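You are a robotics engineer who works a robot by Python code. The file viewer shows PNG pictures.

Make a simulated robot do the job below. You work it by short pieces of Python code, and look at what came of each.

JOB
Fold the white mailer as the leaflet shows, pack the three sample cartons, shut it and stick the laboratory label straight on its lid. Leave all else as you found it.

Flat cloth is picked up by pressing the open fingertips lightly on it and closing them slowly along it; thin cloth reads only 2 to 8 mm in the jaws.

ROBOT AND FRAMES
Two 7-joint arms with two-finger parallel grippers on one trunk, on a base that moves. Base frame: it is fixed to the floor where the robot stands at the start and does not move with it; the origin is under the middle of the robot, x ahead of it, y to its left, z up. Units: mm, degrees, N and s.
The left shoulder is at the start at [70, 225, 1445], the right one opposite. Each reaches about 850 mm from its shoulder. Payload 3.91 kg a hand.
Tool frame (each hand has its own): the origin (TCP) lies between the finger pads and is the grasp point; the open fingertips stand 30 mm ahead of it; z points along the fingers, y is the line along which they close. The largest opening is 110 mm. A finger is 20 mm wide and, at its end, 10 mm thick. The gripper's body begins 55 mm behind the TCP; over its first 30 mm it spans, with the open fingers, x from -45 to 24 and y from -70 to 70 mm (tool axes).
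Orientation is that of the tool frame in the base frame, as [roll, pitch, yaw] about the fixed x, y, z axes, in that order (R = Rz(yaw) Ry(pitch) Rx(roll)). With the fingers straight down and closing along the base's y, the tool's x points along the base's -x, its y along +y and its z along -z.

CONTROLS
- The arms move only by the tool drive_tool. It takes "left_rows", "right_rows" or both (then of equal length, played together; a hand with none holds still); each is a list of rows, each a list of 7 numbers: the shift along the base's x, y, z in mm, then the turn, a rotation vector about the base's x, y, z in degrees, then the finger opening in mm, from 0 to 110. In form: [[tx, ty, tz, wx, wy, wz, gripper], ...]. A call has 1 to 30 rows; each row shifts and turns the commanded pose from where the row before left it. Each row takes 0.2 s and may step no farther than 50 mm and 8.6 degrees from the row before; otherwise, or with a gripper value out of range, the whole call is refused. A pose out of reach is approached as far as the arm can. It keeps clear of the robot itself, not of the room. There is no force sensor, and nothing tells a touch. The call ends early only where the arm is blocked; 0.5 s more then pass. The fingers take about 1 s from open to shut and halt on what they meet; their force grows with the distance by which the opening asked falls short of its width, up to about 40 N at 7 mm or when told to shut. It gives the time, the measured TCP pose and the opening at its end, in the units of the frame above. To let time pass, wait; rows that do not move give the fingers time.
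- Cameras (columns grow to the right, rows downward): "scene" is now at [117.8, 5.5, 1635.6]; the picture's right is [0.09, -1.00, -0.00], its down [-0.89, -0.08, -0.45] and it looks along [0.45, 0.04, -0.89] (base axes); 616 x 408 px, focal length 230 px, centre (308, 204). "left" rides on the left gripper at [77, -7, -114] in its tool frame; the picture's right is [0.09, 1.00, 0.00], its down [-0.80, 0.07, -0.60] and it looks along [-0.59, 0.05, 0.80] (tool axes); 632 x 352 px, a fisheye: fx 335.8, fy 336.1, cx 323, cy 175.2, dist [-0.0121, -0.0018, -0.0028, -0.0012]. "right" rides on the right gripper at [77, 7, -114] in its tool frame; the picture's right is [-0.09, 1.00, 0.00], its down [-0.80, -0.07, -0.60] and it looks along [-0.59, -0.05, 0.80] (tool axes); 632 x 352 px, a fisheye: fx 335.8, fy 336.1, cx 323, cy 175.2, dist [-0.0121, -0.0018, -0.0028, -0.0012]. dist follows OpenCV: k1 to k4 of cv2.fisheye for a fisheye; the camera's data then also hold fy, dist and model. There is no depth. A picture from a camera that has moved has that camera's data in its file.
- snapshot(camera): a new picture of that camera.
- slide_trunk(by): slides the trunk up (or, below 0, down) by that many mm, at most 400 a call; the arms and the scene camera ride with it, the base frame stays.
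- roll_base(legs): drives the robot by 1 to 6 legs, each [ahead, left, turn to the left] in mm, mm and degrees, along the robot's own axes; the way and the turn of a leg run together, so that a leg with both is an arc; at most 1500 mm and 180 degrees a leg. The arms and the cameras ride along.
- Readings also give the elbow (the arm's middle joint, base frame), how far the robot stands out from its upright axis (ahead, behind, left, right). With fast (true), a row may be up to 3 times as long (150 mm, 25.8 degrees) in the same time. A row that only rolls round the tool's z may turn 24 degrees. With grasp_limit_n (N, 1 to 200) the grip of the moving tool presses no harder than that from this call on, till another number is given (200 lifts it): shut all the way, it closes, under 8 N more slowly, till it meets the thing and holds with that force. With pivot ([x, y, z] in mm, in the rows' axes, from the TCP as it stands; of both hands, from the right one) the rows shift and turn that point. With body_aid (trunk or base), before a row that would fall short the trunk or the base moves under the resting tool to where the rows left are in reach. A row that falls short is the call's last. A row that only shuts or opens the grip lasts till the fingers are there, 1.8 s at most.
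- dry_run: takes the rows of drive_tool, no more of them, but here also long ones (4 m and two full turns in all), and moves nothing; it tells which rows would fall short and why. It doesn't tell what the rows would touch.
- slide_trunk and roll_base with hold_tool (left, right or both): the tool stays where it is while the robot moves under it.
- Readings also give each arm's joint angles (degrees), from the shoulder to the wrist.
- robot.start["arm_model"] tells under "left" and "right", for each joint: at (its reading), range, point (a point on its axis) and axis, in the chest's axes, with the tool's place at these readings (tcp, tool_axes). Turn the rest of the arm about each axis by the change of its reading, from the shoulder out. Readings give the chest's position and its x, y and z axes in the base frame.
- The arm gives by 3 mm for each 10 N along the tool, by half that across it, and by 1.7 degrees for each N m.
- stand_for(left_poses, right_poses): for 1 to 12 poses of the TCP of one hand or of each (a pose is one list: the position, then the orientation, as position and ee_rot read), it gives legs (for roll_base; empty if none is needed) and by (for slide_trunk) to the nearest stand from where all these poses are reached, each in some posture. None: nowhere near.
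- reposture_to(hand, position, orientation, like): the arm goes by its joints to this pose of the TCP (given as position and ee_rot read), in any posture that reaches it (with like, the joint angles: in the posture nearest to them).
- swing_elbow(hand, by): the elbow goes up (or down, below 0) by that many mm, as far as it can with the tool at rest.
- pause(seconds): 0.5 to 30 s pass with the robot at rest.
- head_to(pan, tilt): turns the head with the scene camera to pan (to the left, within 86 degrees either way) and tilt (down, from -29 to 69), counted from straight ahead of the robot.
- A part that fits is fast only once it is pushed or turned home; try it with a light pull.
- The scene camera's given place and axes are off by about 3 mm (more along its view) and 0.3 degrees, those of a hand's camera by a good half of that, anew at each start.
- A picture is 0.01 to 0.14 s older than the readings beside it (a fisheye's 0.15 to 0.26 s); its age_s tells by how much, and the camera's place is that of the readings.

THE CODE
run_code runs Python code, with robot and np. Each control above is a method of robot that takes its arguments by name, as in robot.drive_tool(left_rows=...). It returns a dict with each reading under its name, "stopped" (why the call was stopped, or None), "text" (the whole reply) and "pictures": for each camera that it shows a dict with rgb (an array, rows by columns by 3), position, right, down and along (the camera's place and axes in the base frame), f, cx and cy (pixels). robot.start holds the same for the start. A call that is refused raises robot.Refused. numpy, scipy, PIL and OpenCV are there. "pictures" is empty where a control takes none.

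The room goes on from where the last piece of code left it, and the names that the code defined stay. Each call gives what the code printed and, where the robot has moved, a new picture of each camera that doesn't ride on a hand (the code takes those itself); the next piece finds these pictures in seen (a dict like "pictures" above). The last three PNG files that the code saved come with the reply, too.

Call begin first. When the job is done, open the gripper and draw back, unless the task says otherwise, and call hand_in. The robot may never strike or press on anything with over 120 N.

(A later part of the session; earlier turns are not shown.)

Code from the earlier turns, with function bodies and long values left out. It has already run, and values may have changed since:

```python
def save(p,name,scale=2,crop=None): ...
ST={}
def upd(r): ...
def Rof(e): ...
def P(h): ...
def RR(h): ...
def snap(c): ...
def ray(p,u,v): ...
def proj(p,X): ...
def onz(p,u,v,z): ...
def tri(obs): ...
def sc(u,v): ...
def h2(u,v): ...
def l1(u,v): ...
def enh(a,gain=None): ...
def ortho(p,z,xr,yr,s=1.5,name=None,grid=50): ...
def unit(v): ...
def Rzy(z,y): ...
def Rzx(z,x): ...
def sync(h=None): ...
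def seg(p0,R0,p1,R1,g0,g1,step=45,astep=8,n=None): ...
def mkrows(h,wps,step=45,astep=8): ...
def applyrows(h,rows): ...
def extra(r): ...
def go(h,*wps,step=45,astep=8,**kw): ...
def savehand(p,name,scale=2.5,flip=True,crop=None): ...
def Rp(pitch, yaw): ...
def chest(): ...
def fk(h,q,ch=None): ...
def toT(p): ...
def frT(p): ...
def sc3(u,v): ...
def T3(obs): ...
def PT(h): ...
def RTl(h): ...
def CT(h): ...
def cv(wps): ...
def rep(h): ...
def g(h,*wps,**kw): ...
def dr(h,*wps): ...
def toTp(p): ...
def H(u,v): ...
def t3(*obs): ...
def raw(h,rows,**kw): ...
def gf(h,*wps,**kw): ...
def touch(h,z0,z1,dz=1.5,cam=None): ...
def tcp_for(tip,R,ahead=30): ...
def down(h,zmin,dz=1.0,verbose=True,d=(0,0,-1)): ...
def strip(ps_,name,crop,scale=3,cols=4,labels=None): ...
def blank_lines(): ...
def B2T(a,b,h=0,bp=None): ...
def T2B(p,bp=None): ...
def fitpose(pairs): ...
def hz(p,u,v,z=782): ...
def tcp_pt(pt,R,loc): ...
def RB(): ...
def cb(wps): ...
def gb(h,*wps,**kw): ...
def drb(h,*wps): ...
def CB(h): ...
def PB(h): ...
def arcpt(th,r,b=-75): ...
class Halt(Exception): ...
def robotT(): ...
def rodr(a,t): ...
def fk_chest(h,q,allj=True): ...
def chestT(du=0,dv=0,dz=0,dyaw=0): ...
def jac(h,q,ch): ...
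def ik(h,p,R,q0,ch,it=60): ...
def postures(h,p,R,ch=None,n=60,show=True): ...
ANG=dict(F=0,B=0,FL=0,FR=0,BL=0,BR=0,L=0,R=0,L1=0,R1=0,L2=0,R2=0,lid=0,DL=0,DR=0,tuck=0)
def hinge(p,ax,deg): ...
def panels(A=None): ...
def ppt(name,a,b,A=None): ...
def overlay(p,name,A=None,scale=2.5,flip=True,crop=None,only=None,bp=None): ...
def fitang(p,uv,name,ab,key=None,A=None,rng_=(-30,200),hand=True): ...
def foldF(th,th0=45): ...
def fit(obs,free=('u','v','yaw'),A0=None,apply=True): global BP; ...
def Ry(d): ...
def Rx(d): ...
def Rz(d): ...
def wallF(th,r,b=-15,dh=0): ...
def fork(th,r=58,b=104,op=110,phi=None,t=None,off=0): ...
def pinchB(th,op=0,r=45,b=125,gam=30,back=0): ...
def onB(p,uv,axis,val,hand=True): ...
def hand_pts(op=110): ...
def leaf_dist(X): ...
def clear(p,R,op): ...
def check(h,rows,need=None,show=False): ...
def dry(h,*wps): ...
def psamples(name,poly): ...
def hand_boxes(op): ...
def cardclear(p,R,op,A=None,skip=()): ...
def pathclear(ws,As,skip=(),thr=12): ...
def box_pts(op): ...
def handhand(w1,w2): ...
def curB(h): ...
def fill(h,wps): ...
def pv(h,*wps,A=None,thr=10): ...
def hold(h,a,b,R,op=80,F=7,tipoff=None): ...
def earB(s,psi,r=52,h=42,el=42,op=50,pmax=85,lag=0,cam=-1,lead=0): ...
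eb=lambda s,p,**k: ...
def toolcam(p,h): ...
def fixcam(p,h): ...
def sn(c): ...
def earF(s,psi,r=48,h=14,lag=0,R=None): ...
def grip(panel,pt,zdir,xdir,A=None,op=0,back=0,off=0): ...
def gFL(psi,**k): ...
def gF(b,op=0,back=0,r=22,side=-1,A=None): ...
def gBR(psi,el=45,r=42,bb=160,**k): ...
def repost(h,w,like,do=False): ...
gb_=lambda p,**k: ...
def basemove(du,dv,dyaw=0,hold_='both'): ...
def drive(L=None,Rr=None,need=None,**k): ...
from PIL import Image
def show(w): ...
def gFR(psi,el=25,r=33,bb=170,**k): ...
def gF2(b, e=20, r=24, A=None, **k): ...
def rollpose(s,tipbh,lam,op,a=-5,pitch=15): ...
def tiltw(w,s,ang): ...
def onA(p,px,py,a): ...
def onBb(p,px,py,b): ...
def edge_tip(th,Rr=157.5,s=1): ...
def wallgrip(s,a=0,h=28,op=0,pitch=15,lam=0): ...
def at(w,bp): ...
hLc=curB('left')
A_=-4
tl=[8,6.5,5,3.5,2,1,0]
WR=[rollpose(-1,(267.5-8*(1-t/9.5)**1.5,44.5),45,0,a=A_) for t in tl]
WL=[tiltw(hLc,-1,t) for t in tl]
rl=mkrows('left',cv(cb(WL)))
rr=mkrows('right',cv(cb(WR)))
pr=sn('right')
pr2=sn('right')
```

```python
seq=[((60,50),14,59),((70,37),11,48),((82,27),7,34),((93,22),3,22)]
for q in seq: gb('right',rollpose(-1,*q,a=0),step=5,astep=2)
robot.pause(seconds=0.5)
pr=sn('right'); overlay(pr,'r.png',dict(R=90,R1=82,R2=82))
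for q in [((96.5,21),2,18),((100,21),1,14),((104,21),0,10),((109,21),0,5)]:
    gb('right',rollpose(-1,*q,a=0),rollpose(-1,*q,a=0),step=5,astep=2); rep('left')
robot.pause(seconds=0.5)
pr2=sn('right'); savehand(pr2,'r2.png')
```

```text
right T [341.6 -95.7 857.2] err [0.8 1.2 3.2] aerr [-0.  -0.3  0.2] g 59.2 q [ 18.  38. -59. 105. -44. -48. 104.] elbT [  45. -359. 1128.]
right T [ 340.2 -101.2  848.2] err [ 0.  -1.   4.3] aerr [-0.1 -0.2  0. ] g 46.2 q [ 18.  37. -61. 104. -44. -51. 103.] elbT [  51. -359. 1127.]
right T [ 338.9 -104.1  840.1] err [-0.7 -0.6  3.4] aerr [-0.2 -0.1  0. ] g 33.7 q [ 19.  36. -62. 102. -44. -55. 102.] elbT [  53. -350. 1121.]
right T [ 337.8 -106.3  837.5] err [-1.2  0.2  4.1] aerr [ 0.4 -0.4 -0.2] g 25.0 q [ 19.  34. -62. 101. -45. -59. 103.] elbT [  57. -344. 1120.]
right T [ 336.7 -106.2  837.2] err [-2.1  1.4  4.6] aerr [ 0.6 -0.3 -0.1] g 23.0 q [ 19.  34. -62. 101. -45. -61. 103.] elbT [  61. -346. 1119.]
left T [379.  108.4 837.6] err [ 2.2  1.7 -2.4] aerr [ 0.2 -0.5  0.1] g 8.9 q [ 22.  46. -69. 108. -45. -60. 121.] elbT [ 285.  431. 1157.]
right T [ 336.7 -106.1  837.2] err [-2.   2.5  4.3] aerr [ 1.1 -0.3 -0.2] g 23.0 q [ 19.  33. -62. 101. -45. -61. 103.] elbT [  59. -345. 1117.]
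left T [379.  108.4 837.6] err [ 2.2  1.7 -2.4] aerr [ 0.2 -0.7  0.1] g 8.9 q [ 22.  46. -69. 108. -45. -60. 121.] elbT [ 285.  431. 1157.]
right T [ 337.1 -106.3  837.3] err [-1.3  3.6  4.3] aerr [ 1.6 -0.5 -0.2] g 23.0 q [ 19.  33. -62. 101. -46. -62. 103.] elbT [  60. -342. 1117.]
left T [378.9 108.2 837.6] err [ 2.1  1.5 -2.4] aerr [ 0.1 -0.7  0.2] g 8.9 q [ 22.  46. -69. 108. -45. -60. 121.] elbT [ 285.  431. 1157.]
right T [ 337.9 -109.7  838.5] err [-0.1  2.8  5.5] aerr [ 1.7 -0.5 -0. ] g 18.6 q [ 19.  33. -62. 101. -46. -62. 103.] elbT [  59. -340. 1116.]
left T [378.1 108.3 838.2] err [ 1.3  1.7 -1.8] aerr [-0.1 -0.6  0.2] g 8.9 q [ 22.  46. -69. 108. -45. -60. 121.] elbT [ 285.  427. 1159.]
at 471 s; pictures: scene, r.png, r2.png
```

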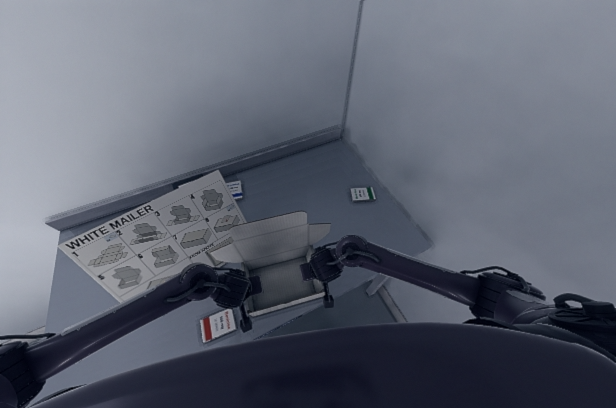

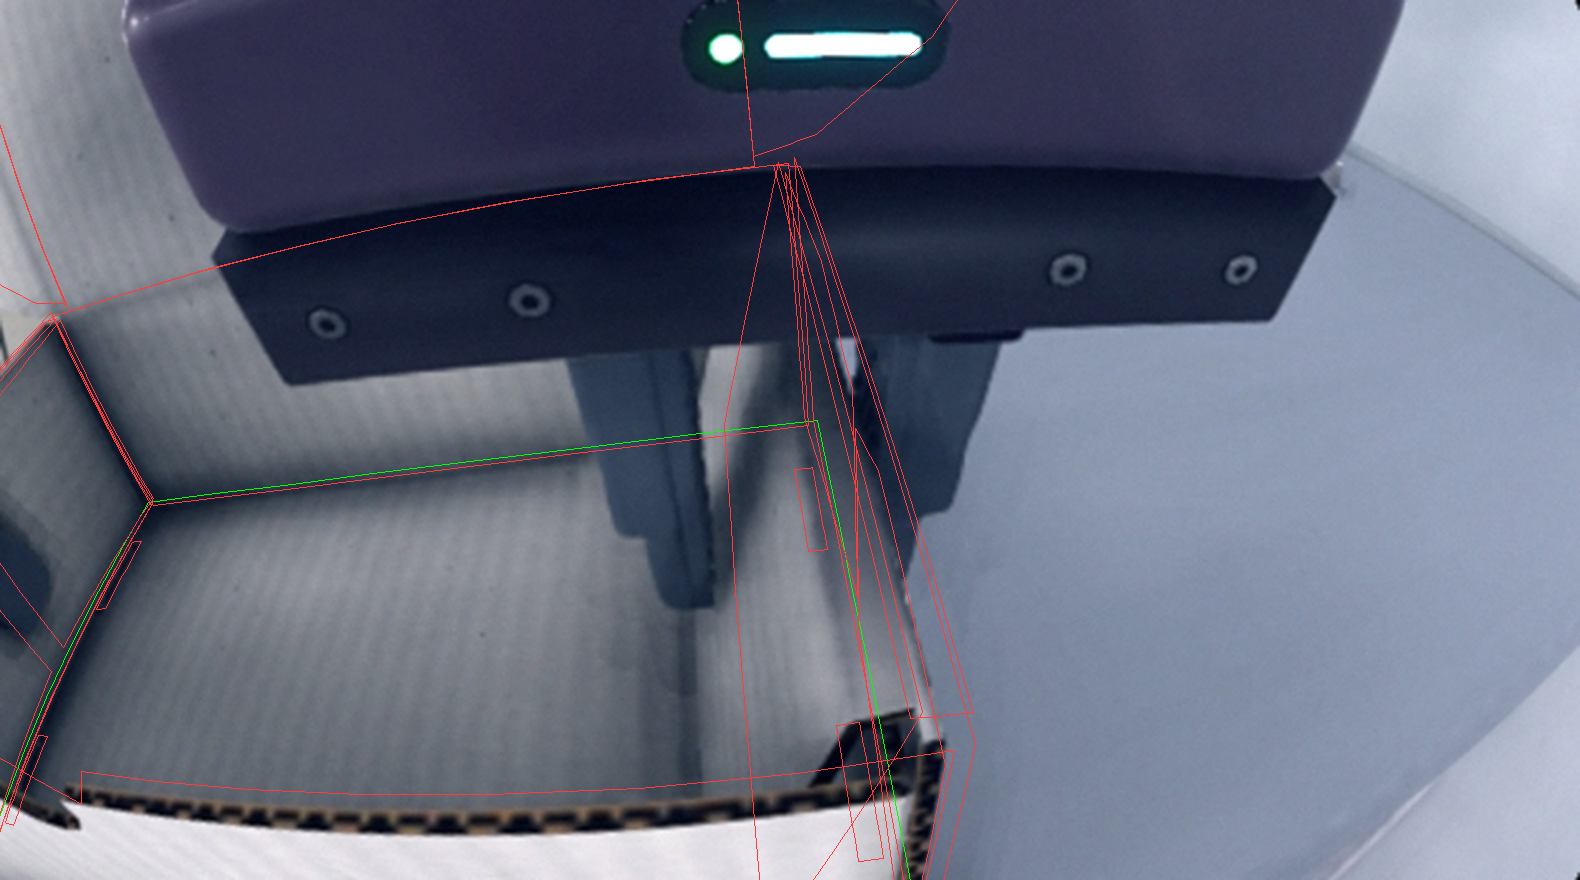

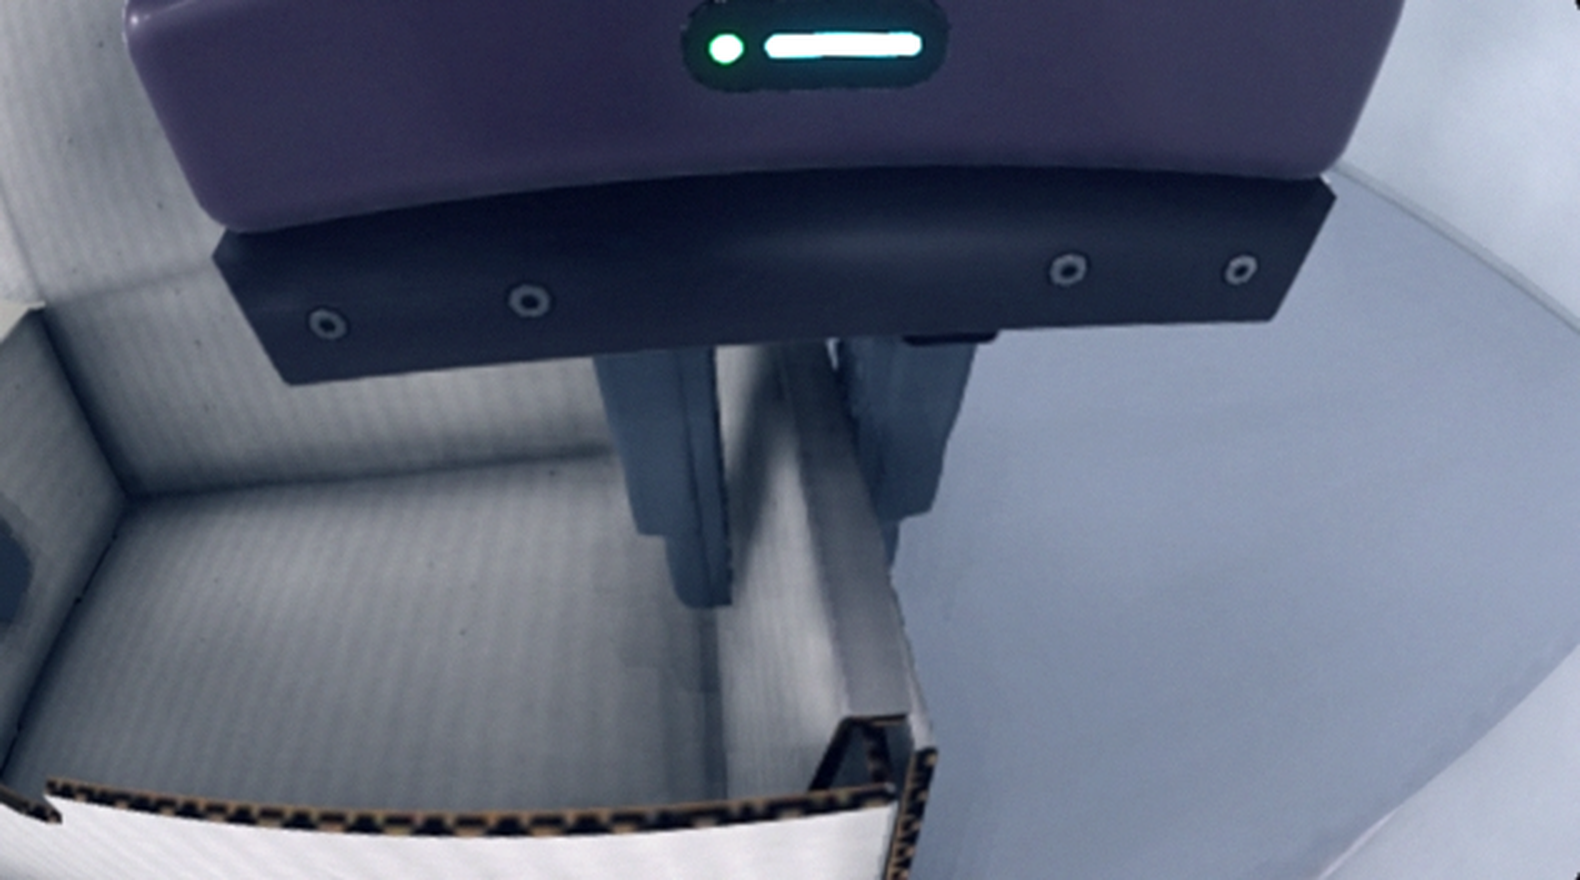

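```python
for hh in (24,27,30):
    gb('right',rollpose(-1,(108,hh),0,5,a=0),step=2); 
    if ST['right']['gripper' if 'gripper' in ST.get('right',{}) else list(ST['right'])[0]] if False else False: break
rep('left')
robot.pause(seconds=0.5)
pr2=sn('right'); savehand(pr2,'r2.png')
```

```text
right T [ 335.2 -110.2  838. ] err [-3.   1.2  2. ] aerr [-0.2 -0.3 -0.3] g 9.0 q [ 19.  33. -62. 101. -47. -64. 103.] elbT [  59. -339. 1118.]
right T [ 336.7 -111.7  839.2] err [-1.4 -0.2  0.2] aerr [-0.4 -0.  -0.1] g 8.9 q [ 19.  33. -61. 101. -48. -64. 104.] elbT [  59. -340. 1117.]
right T [ 336.1 -112.1  841.4] err [-2.  -0.6 -0.6] aerr [-0.7  0.1  0. ] g 8.9 q [ 19.  32. -61. 101. -49. -65. 104.] elbT [  59. -340. 1111.]
left T [379.  108.5 838.2] err [ 2.2  1.9 -1.8] aerr [-0.3  0.1  0. ] g 8.9 q [ 22.  47. -69. 108. -46. -59. 122.] elbT [ 286.  432. 1158.]
at 474 s; pictures: scene, r2.png
```

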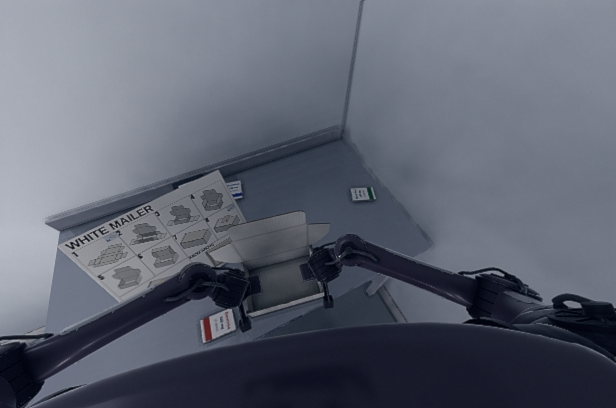

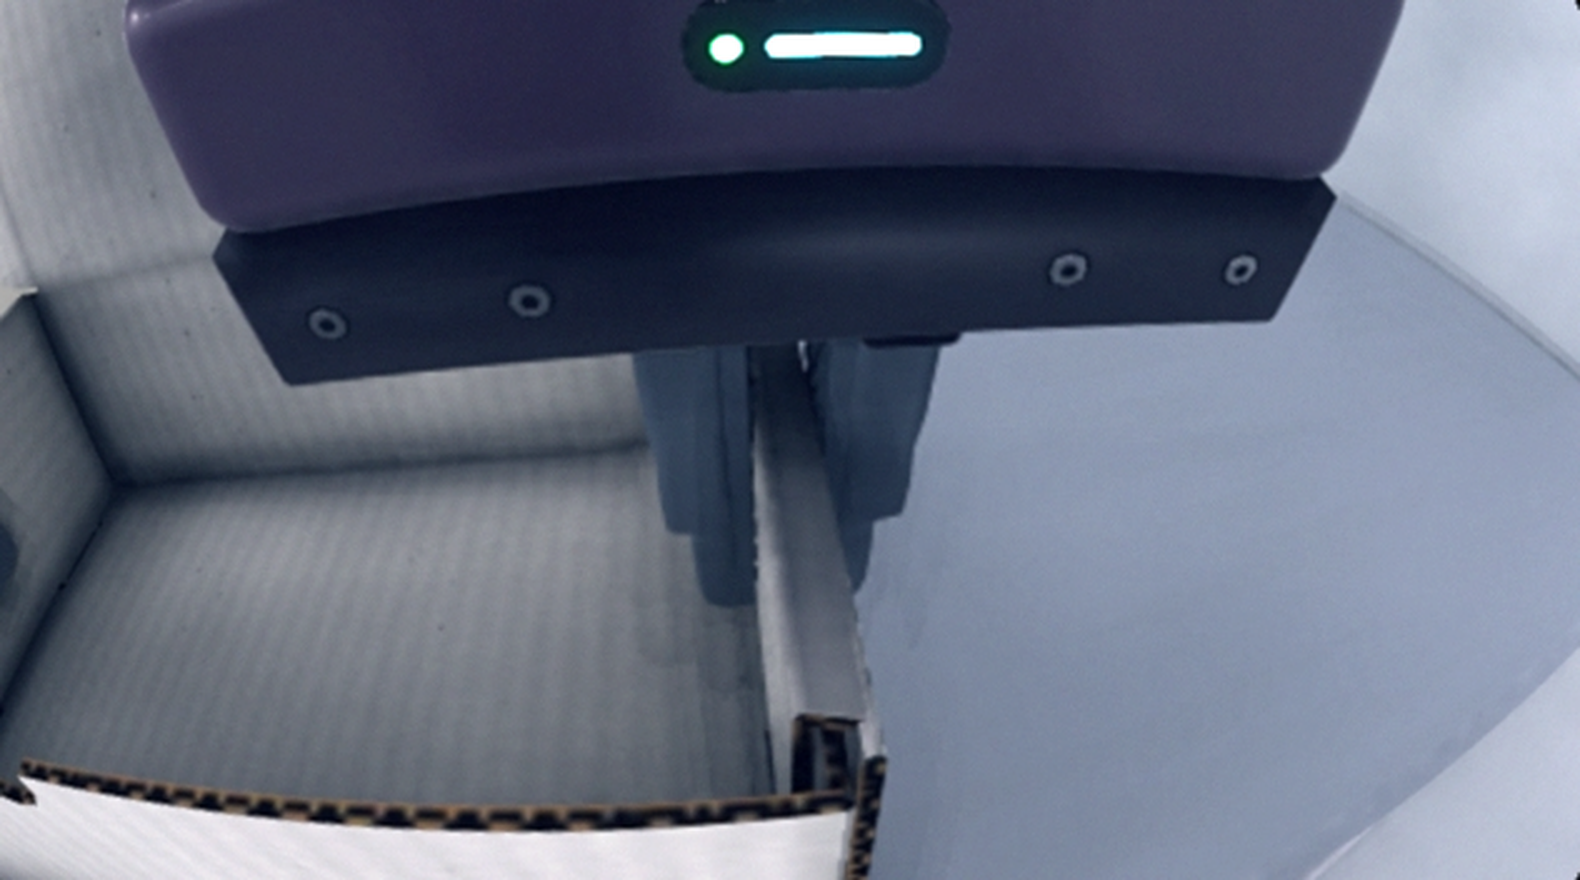

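```python
w=rollpose(-1,(108,25),0,5,a=0)
gb('right',w,(w[0],w[1],0),step=2); robot.pause(seconds=0.5)
gb('right',(w[0],w[1],16),(w[0],w[1],16)); gb('right',(w[0],w[1],50),(w[0],w[1],50))
robot.pause(seconds=1)
ANG.update(R=90,R1=90,R2=90,FR=90,BR=90)
pr=sn('right'); savehand(pr,'r.png')
gb('right',(w[0]+[0,0,60],w[1],50),(w[0]+[-20,-10,120],w[1],50),step=25)
robot.pause(seconds=0.5)
pr2=sn('right'); savehand(pr2,'r2.png')
```

```text
right T [ 336.5 -111.4  838.4] err [-1.7  0.   1.4] aerr [-0.2 -0.2  0.1] g 8.9 q [ 19.  33. -62. 101. -47. -64. 103.] elbT [  61. -340. 1118.]
right T [ 338.1 -112.2  838.9] err [-0.1 -0.7  1.9] aerr [-0.2 -0.1  0.1] g 16.0 q [ 19.  33. -62. 101. -47. -64. 103.] elbT [  57. -338. 1114.]
right T [ 337.3 -111.3  837.3] err [-0.8  0.2  0.3] aerr [-0.2  0.   0.1] g 50.0 q [ 19.  33. -62. 101. -47. -64. 103.] elbT [  57. -338. 1114.]
right T [ 314.8 -117.8  959.1] err [-1.9  0.1  2.1] aerr [-0.1 -0.3  0.2] g 50.0 q [-15.  -5.  -9. 121. -80. -97.  78.] elbT [ -36. -127. 1066.]
at 482 s; pictures: scene, r.png, r2.png
```

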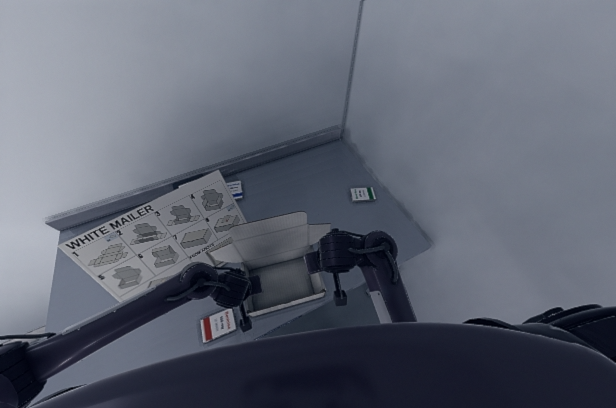

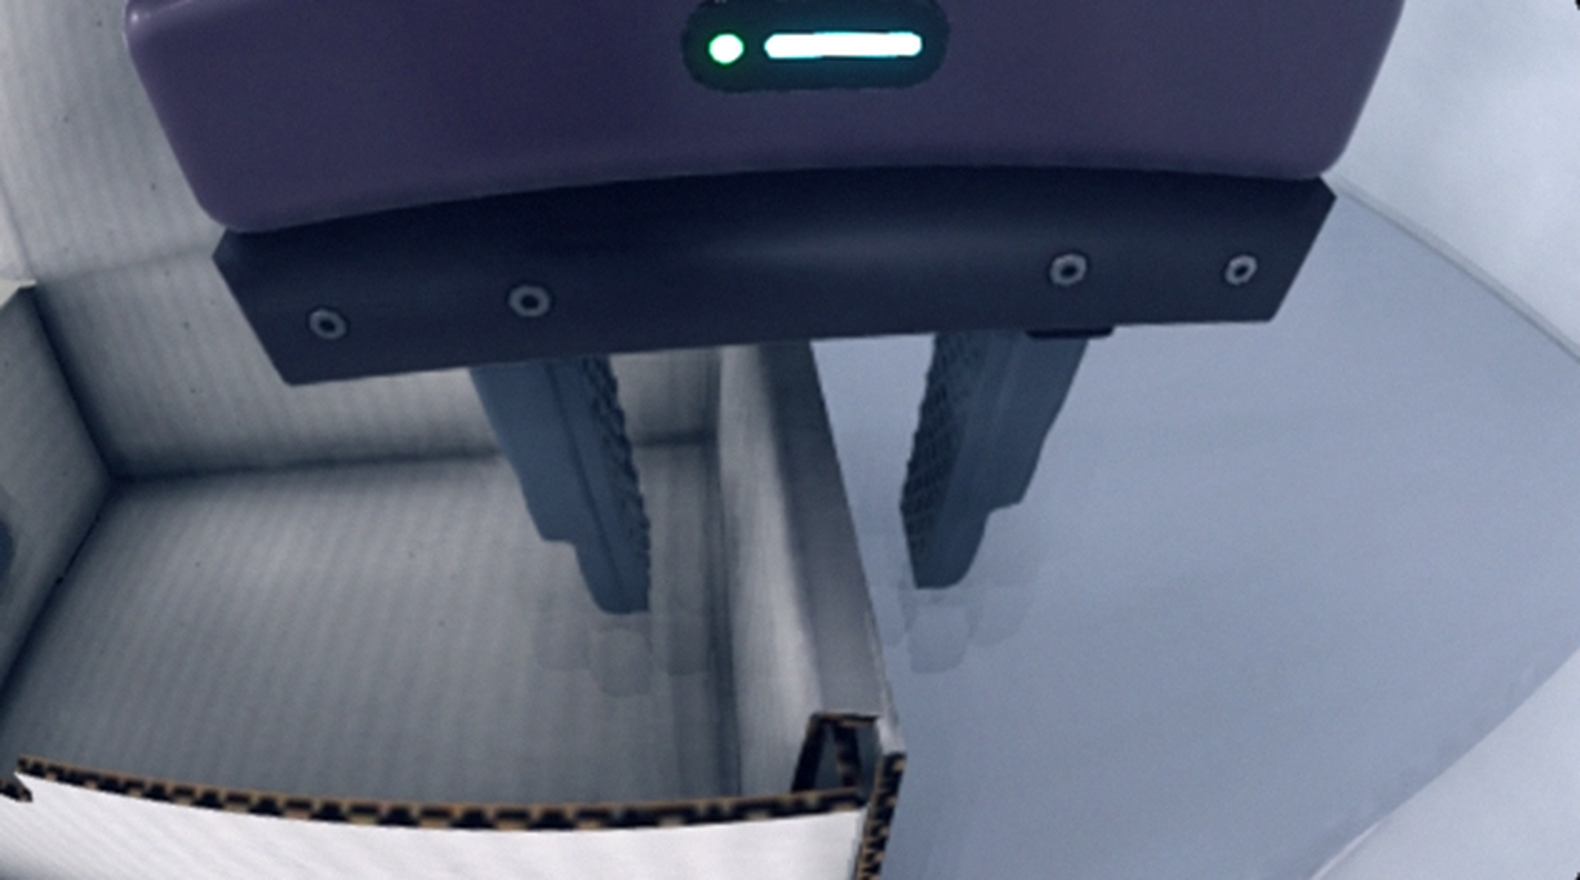

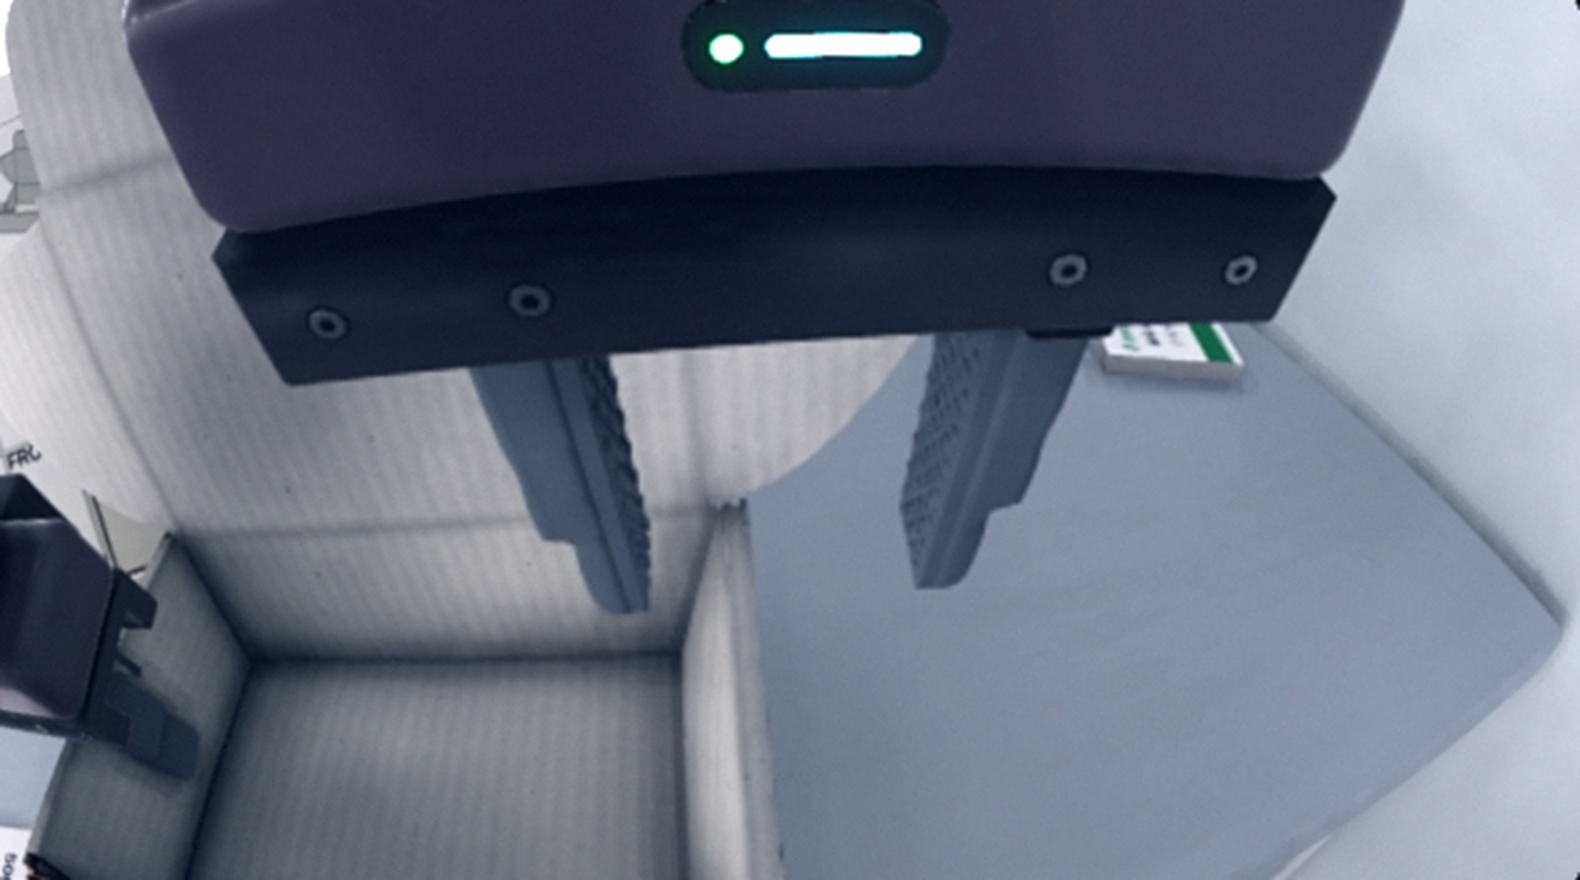

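```python
pl=sn('left'); savehand(pl,'l.png')
Image.fromarray(pr2['rgb'][::-1,::-1]).crop((0,180,360,352)).resize((1440,688),Image.BICUBIC).save('r.png')
```

```text
at 482 s; pictures: l.png, r.png
```

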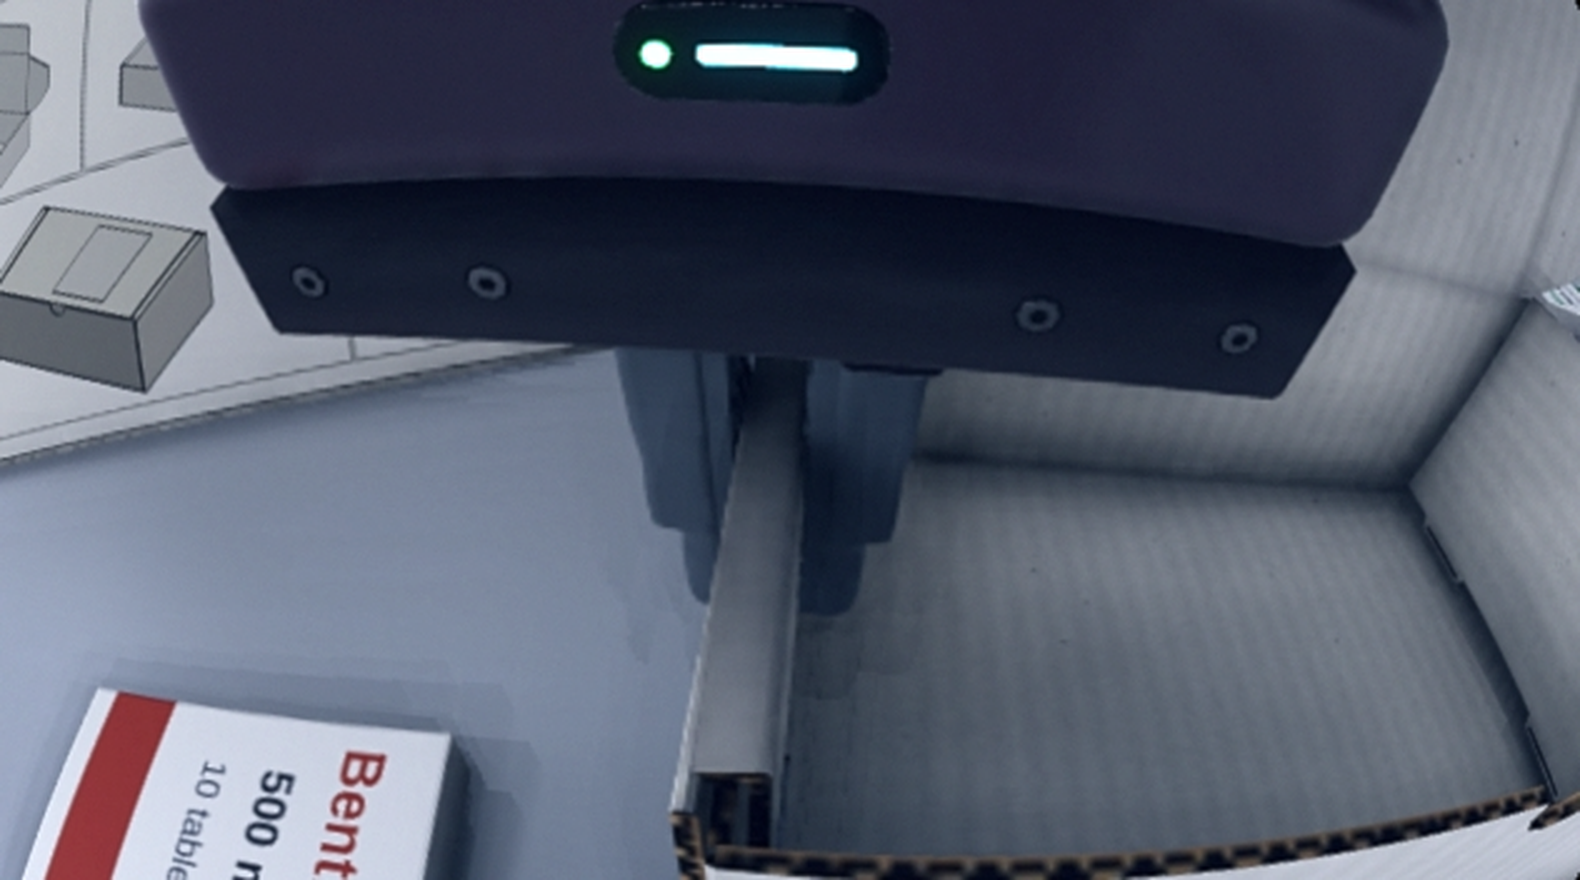

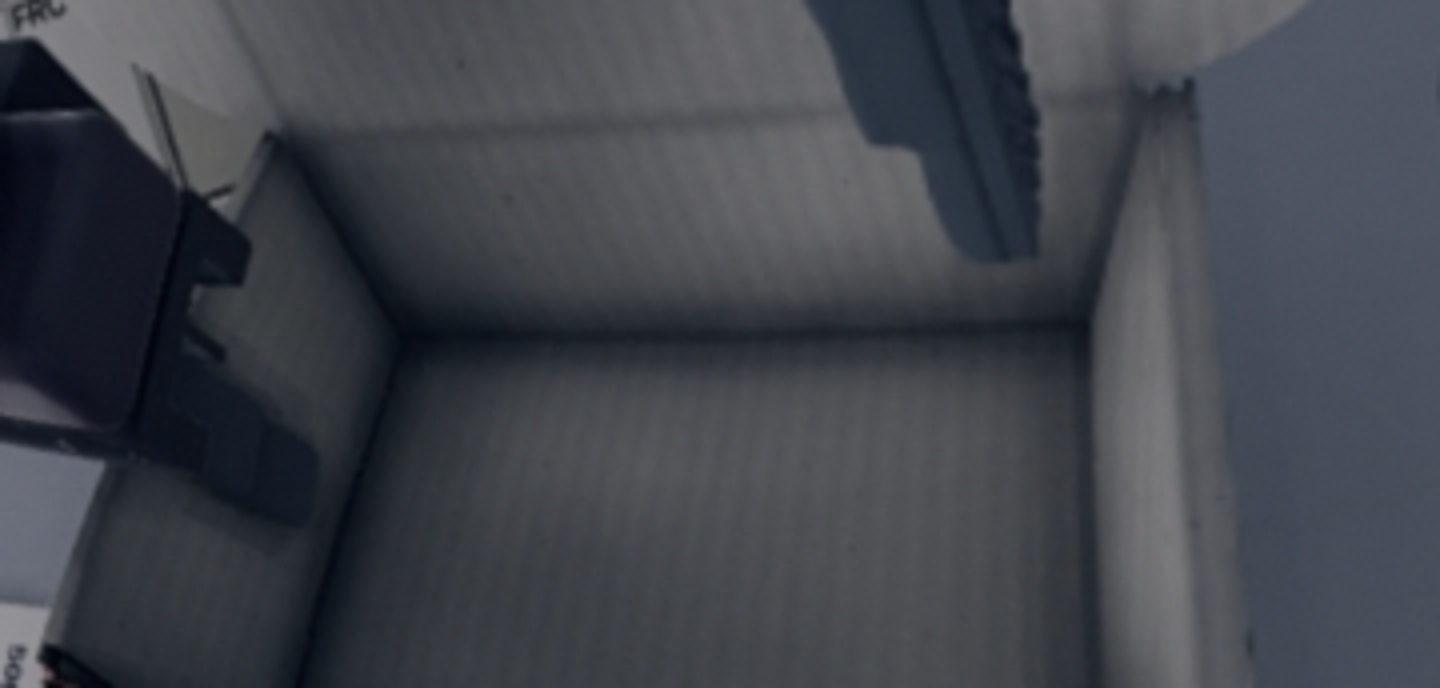

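```python
w=rollpose(-1,(108.5,24),0,5,a=0)
drb('right',(w[0]+[0,0,60],w[1],40),(w[0],w[1],40))
gb('right',(w[0]+[0,3,60],w[1],40),(w[0]+[0,3,0],w[1],40),step=25)
gb('right',(w[0]+[0,3,0],w[1],20),(w[0]+[0,3,0],w[1],20))
gb('right',(w[0]+[0,1.5,0],w[1],14),(w[0]+[0,1.5,0],w[1],14))
def foot(name):
    p=sn('left'); im=Image.fromarray(p['rgb'][::-1,::-1]).crop((532,160,632,340)).resize((500,900),Image.BICUBIC); return im
robot.pause(seconds=0.5); ims=[foot('a')]
gb('right',(w[0],w[1],9),(w[0],w[1],9)); robot.pause(seconds=0.5); ims.append(foot('b'))
im=Image.new('RGB',(1000,900)); [im.paste(x,(500*i,0)) for i,x in enumerate(ims)]; im.save('l.png')
pr=sn('right'); savehand(pr,'r.png')
```

```text
right {'wall': 402, 'back': 552, 'leaf': 210, 'table': 103, 'tips': 25}
every row is in reach 
right T [ 335.5 -108.4  836.6] err [-3.1  0.6  0.6] aerr [-0.2 -0.3  0.1] g 40.0 q [ 11.  31. -54. 102. -40. -67.  90.] elbT [  33. -321. 1102.]
right T [ 335.4 -107.8  836.1] err [-3.2  1.2  0.1] aerr [-0.2 -0.3  0.1] g 20.2 q [ 11.  30. -54. 102. -40. -67.  90.] elbT [  33. -321. 1102.]
right T [ 336.5 -110.6  836. ] err [-1.9 -0.1  0. ] aerr [-0.  -0.1  0.1] g 14.1 q [ 11.  30. -54. 101. -40. -67.  90.] elbT [  33. -321. 1102.]
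right T [ 336.4 -111.8  836. ] err [-1.7  0.1  0. ] aerr [-0.  -0.1  0.3] g 10.1 q [ 10.  31. -53. 101. -40. -66.  90.] elbT [  34. -320. 1099.]
at 488 s; pictures: scene, l.png, r.png
```

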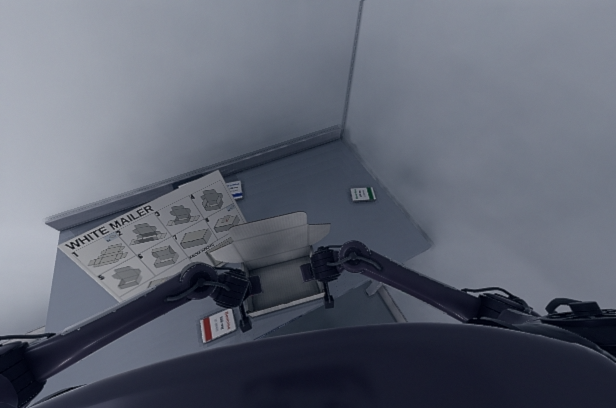

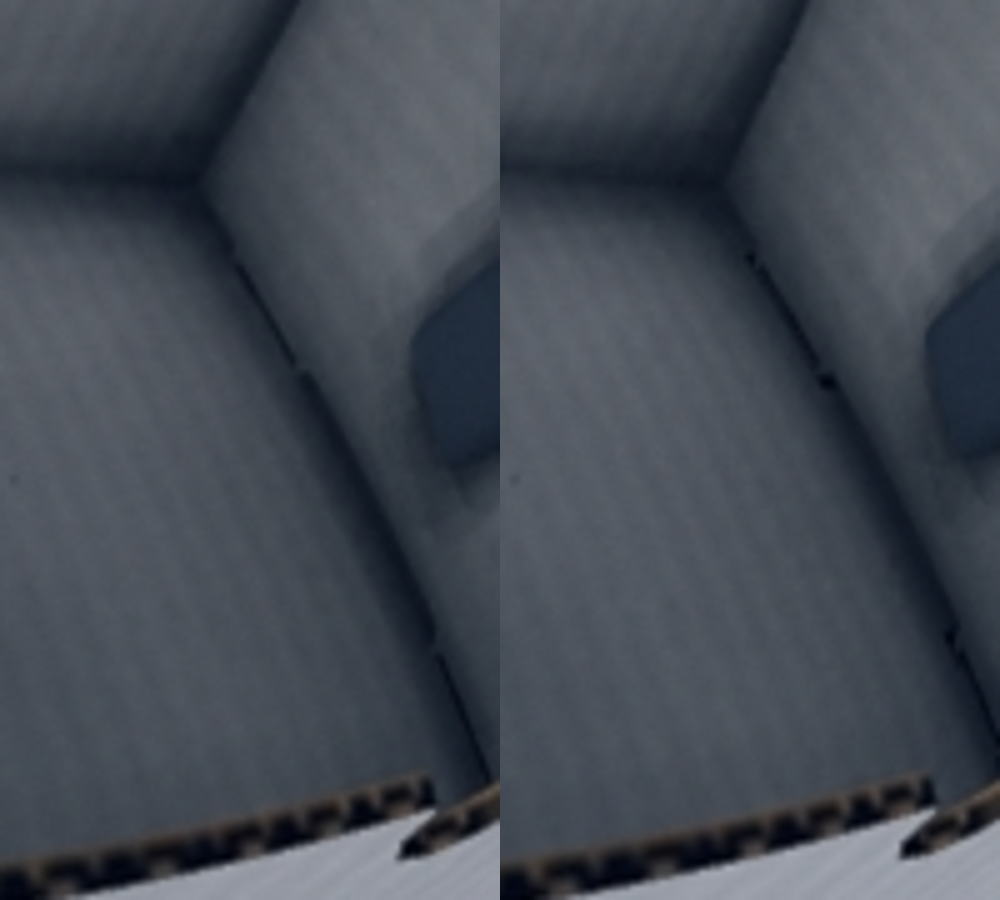

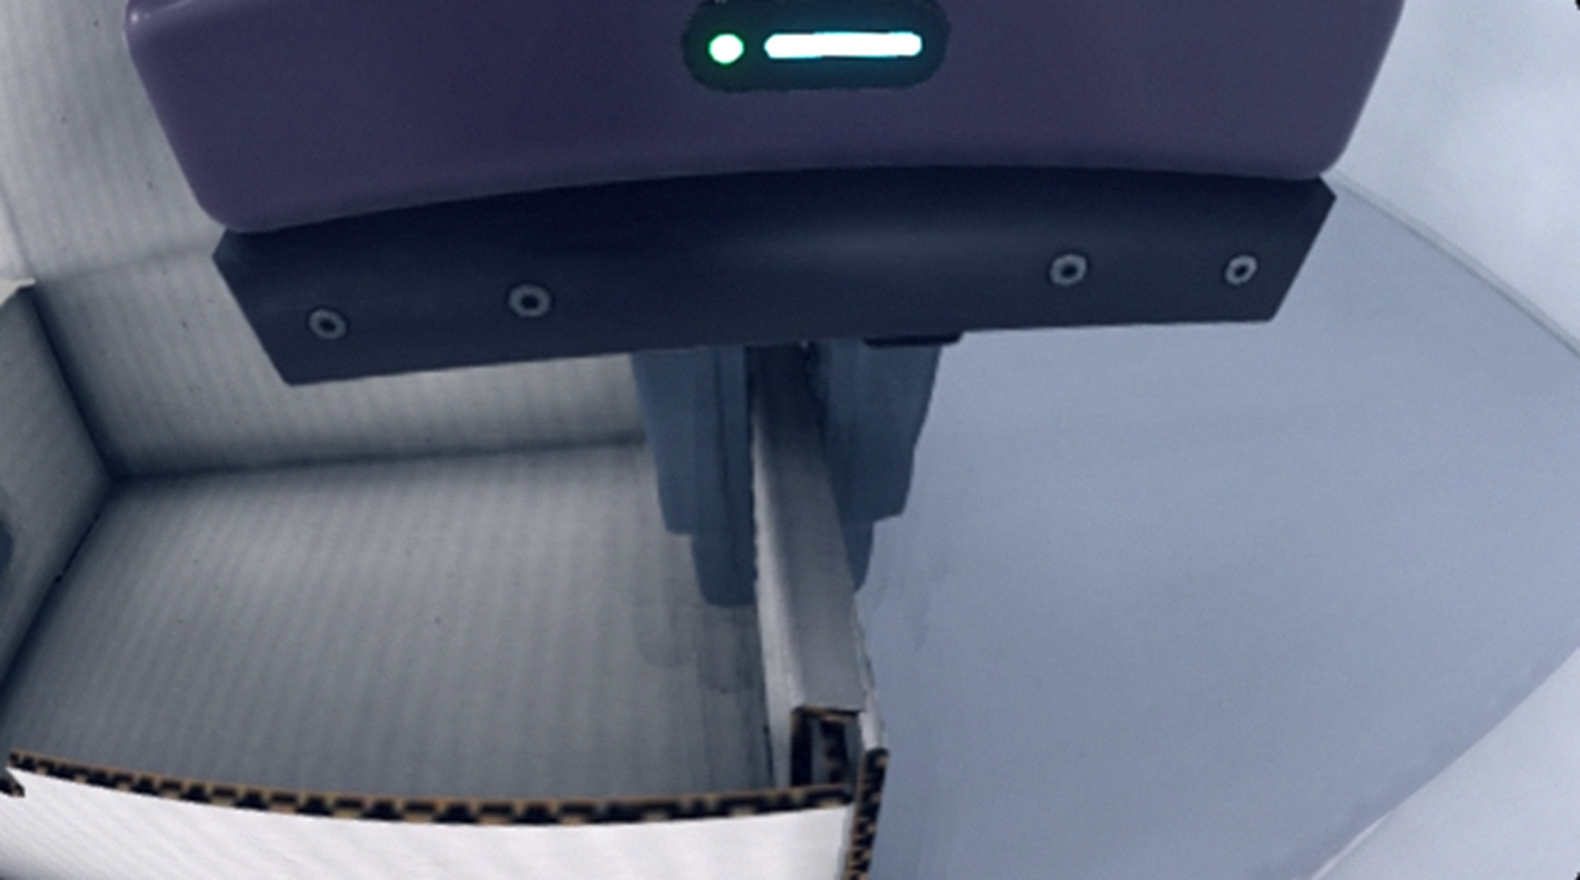

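```python
ims=[]
gb('right',(w[0],w[1],6),(w[0],w[1],6))
gb('right',(w[0]+[0,0,-7],w[1],6),step=1.5); robot.pause(seconds=0.5); ims.append(foot('a'))
gb('right',(w[0]+[0,0,-7],w[1],10),(w[0]+[0,0,-7],w[1],10)); robot.pause(seconds=0.5); ims.append(foot('a'))
gb('right',(w[0]+[0,0,-7],w[1],14),(w[0]+[0,0,-7],w[1],14)); gb('right',(w[0]+[0,0,-7],w[1],30),(w[0]+[0,0,-7],w[1],30)); robot.pause(seconds=1); ims.append(foot('a'))
im=Image.new('RGB',(1500,900)); [im.paste(x,(500*i,0)) for i,x in enumerate(ims)]; im.save('l.png')
pr=sn('right'); savehand(pr,'r.png')
```

```text
right T [ 336.4 -111.7  836.2] err [-1.7  0.2  0.2] aerr [-0.  -0.1  0.2] g 9.2 q [ 10.  30. -53. 101. -41. -67.  90.] elbT [  31. -321. 1101.]
right T [ 337.6 -112.6  835. ] err [-0.5 -0.6  6. ] aerr [ 0.1 -0.2  0.2] g 9.2 q [ 11.  31. -53. 101. -40. -66.  90.] elbT [  32. -323. 1102.]
right T [ 337.2 -113.3  831.3] err [-0.9 -1.4  2.3] aerr [-0.  -0.2  0.1] g 23.7 q [ 11.  31. -55. 100. -38. -66.  89.] elbT [  31. -323. 1102.]
right T [ 335.8 -112.   831.3] err [-2.2 -0.1  2.3] aerr [-0.  -0.1  0.1] g 14.2 q [ 11.  31. -55. 101. -38. -66.  89.] elbT [  32. -326. 1103.]
right T [ 335.8 -111.6  830.8] err [-2.2  0.4  1.8] aerr [-0.  -0.1  0.1] g 30.5 q [ 11.  31. -55. 100. -38. -66.  89.] elbT [  32. -325. 1099.]
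at 496 s; pictures: scene, l.png, r.png
```

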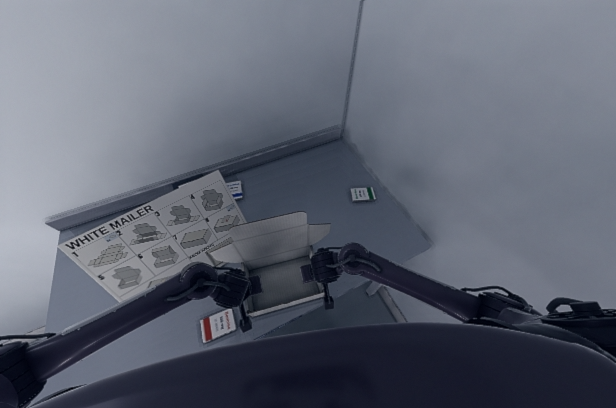

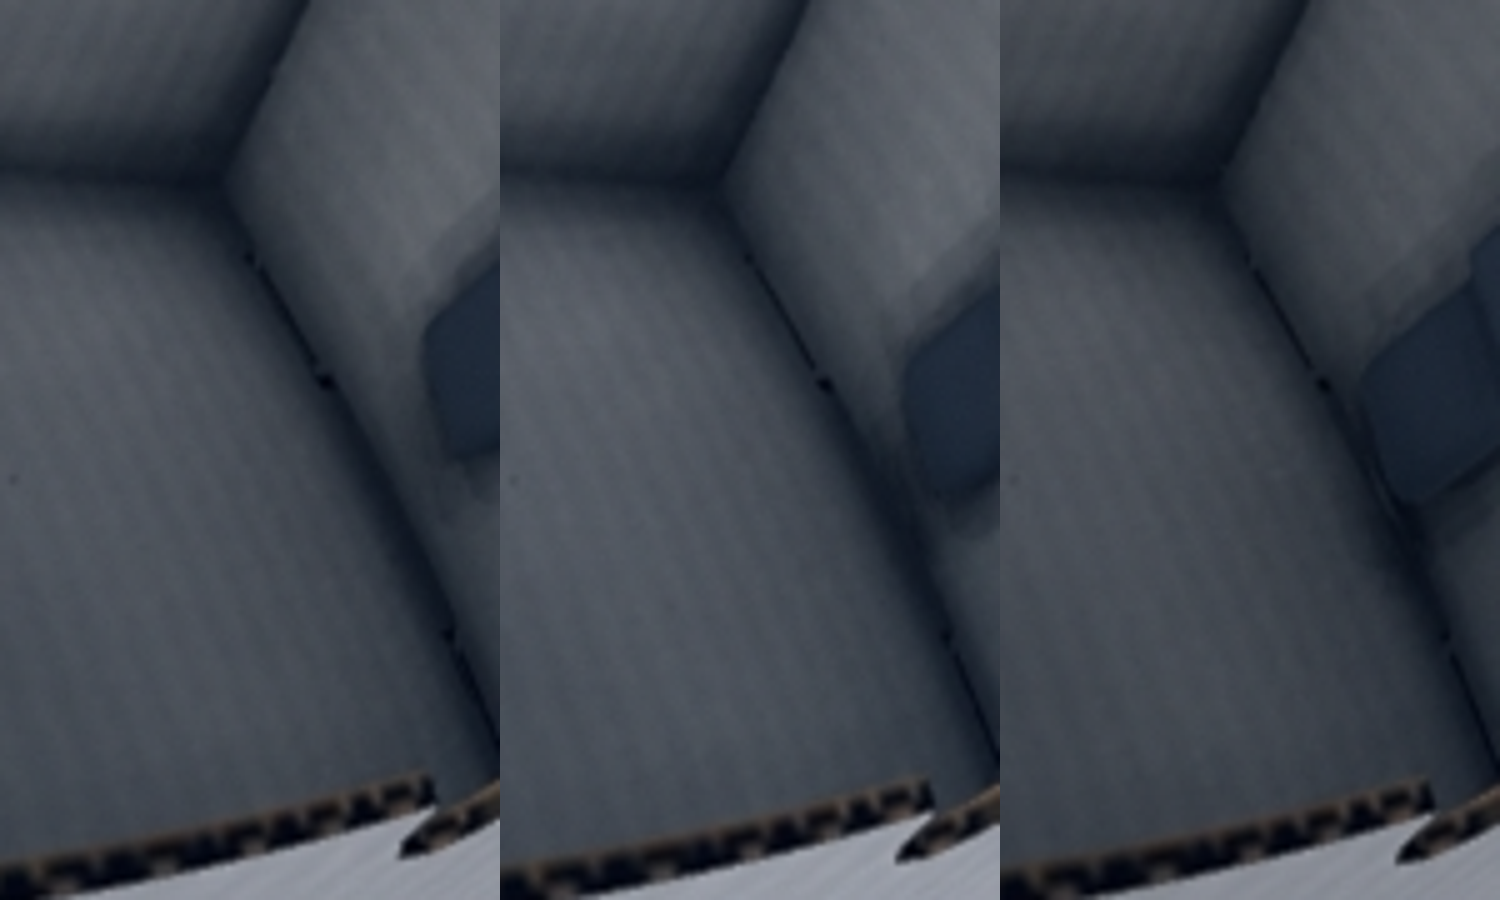

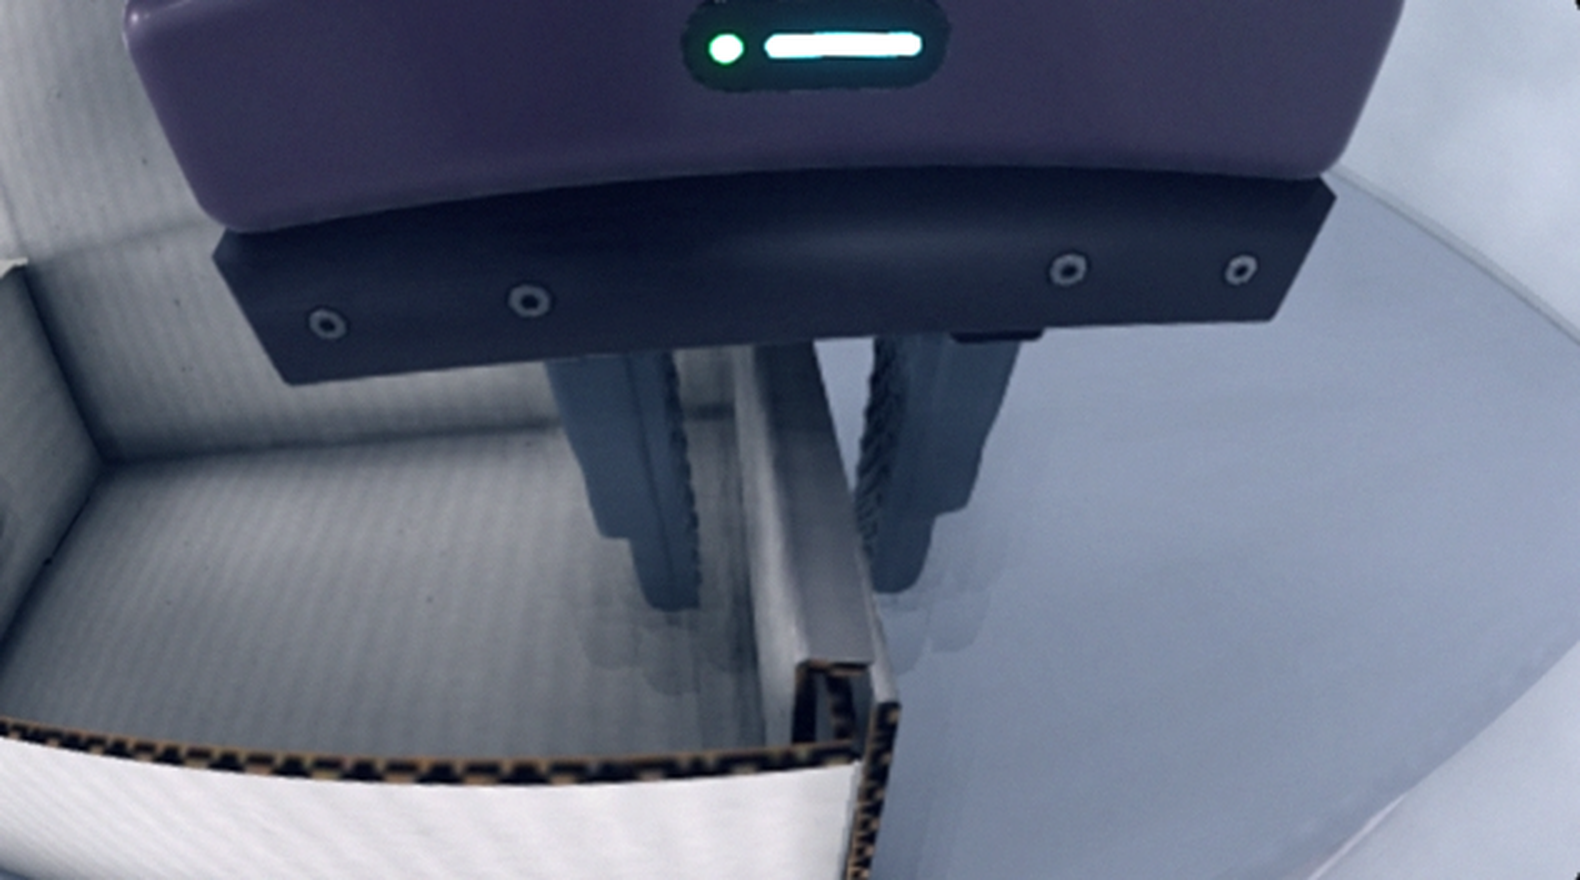

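```python
Rq=Rp(12,0)
gb('right',(w[0]+[0,0,70],w[1],30),step=25)
top=lambda hh: (tcp_for([0,-107,hh],Rq),Rq,0)
gb('right',top(92))
gb('right',top(84),step=3)
for hh in (81,78,75,72): gb('right',top(hh),step=1.5)
robot.pause(seconds=0.5); ims=[foot('a')]
gb('right',top(100),step=8); robot.pause(seconds=0.5); ims.append(foot('a'))
im=Image.new('RGB',(1000,900)); [im.paste(x,(500*i,0)) for i,x in enumerate(ims)]; im.save('l.png')
pr=sn('right'); savehand(pr,'r.png')
```

```text
right T [ 336.8 -110.8  907.1] err [-1.3  1.2  1.1] aerr [-0.  -0.1  0.1] g 30.5 q [ -1.  17. -29. 110. -68. -81.  94.] elbT [   2. -251. 1070.]
right T [ 337.9 -108.9  905.9] err [-2.4 -0.6  1.6] aerr [-0.2 -0.1  0.2] g 0.1 q [ -3.   9. -22. 107. -73. -87.  90.] elbT [   0. -212. 1066.]
right T [ 338.4 -110.5  899. ] err [-1.9 -2.2  2.7] aerr [-0.2  0.   0.2] g 0.1 q [ -3.  12. -25. 107. -67. -84.  88.] elbT [  -5. -222. 1065.]
right T [ 338.7 -110.3  895.1] err [-1.6 -2.   1.8] aerr [-0.2 -0.1  0.2] g 0.1 q [ -2.  13. -26. 107. -67. -84.  88.] elbT [   0. -230. 1066.]
right T [ 340.3 -108.9  893.1] err [ 0.  -0.6  2.8] aerr [-0.2 -0.1  0.1] g 0.1 q [ -2.  14. -27. 106. -66. -83.  89.] elbT [   2. -235. 1068.]
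right T [ 339.5 -108.2  891.8] err [-0.7  0.1  4.5] aerr [-0.1 -0.3  0.3] g 0.1 q [ -1.  14. -28. 106. -65. -82.  89.] elbT [   5. -240. 1065.]
right T [ 339.4 -108.1  891.4] err [-0.9  0.2  7.1] aerr [-0.3 -0.5  0.1] g 0.1 q [ -1.  15. -29. 106. -64. -82.  89.] elbT [   4. -241. 1070.]
right T [ 338.4 -108.7  913. ] err [-1.9 -0.4  0.7] aerr [-0.1 -0.1  0.3] g 0.1 q [ -6.   6. -20. 109. -70. -89.  84.] elbT [  -4. -196. 1064.]
at 505 s; pictures: scene, l.png, r.png
```

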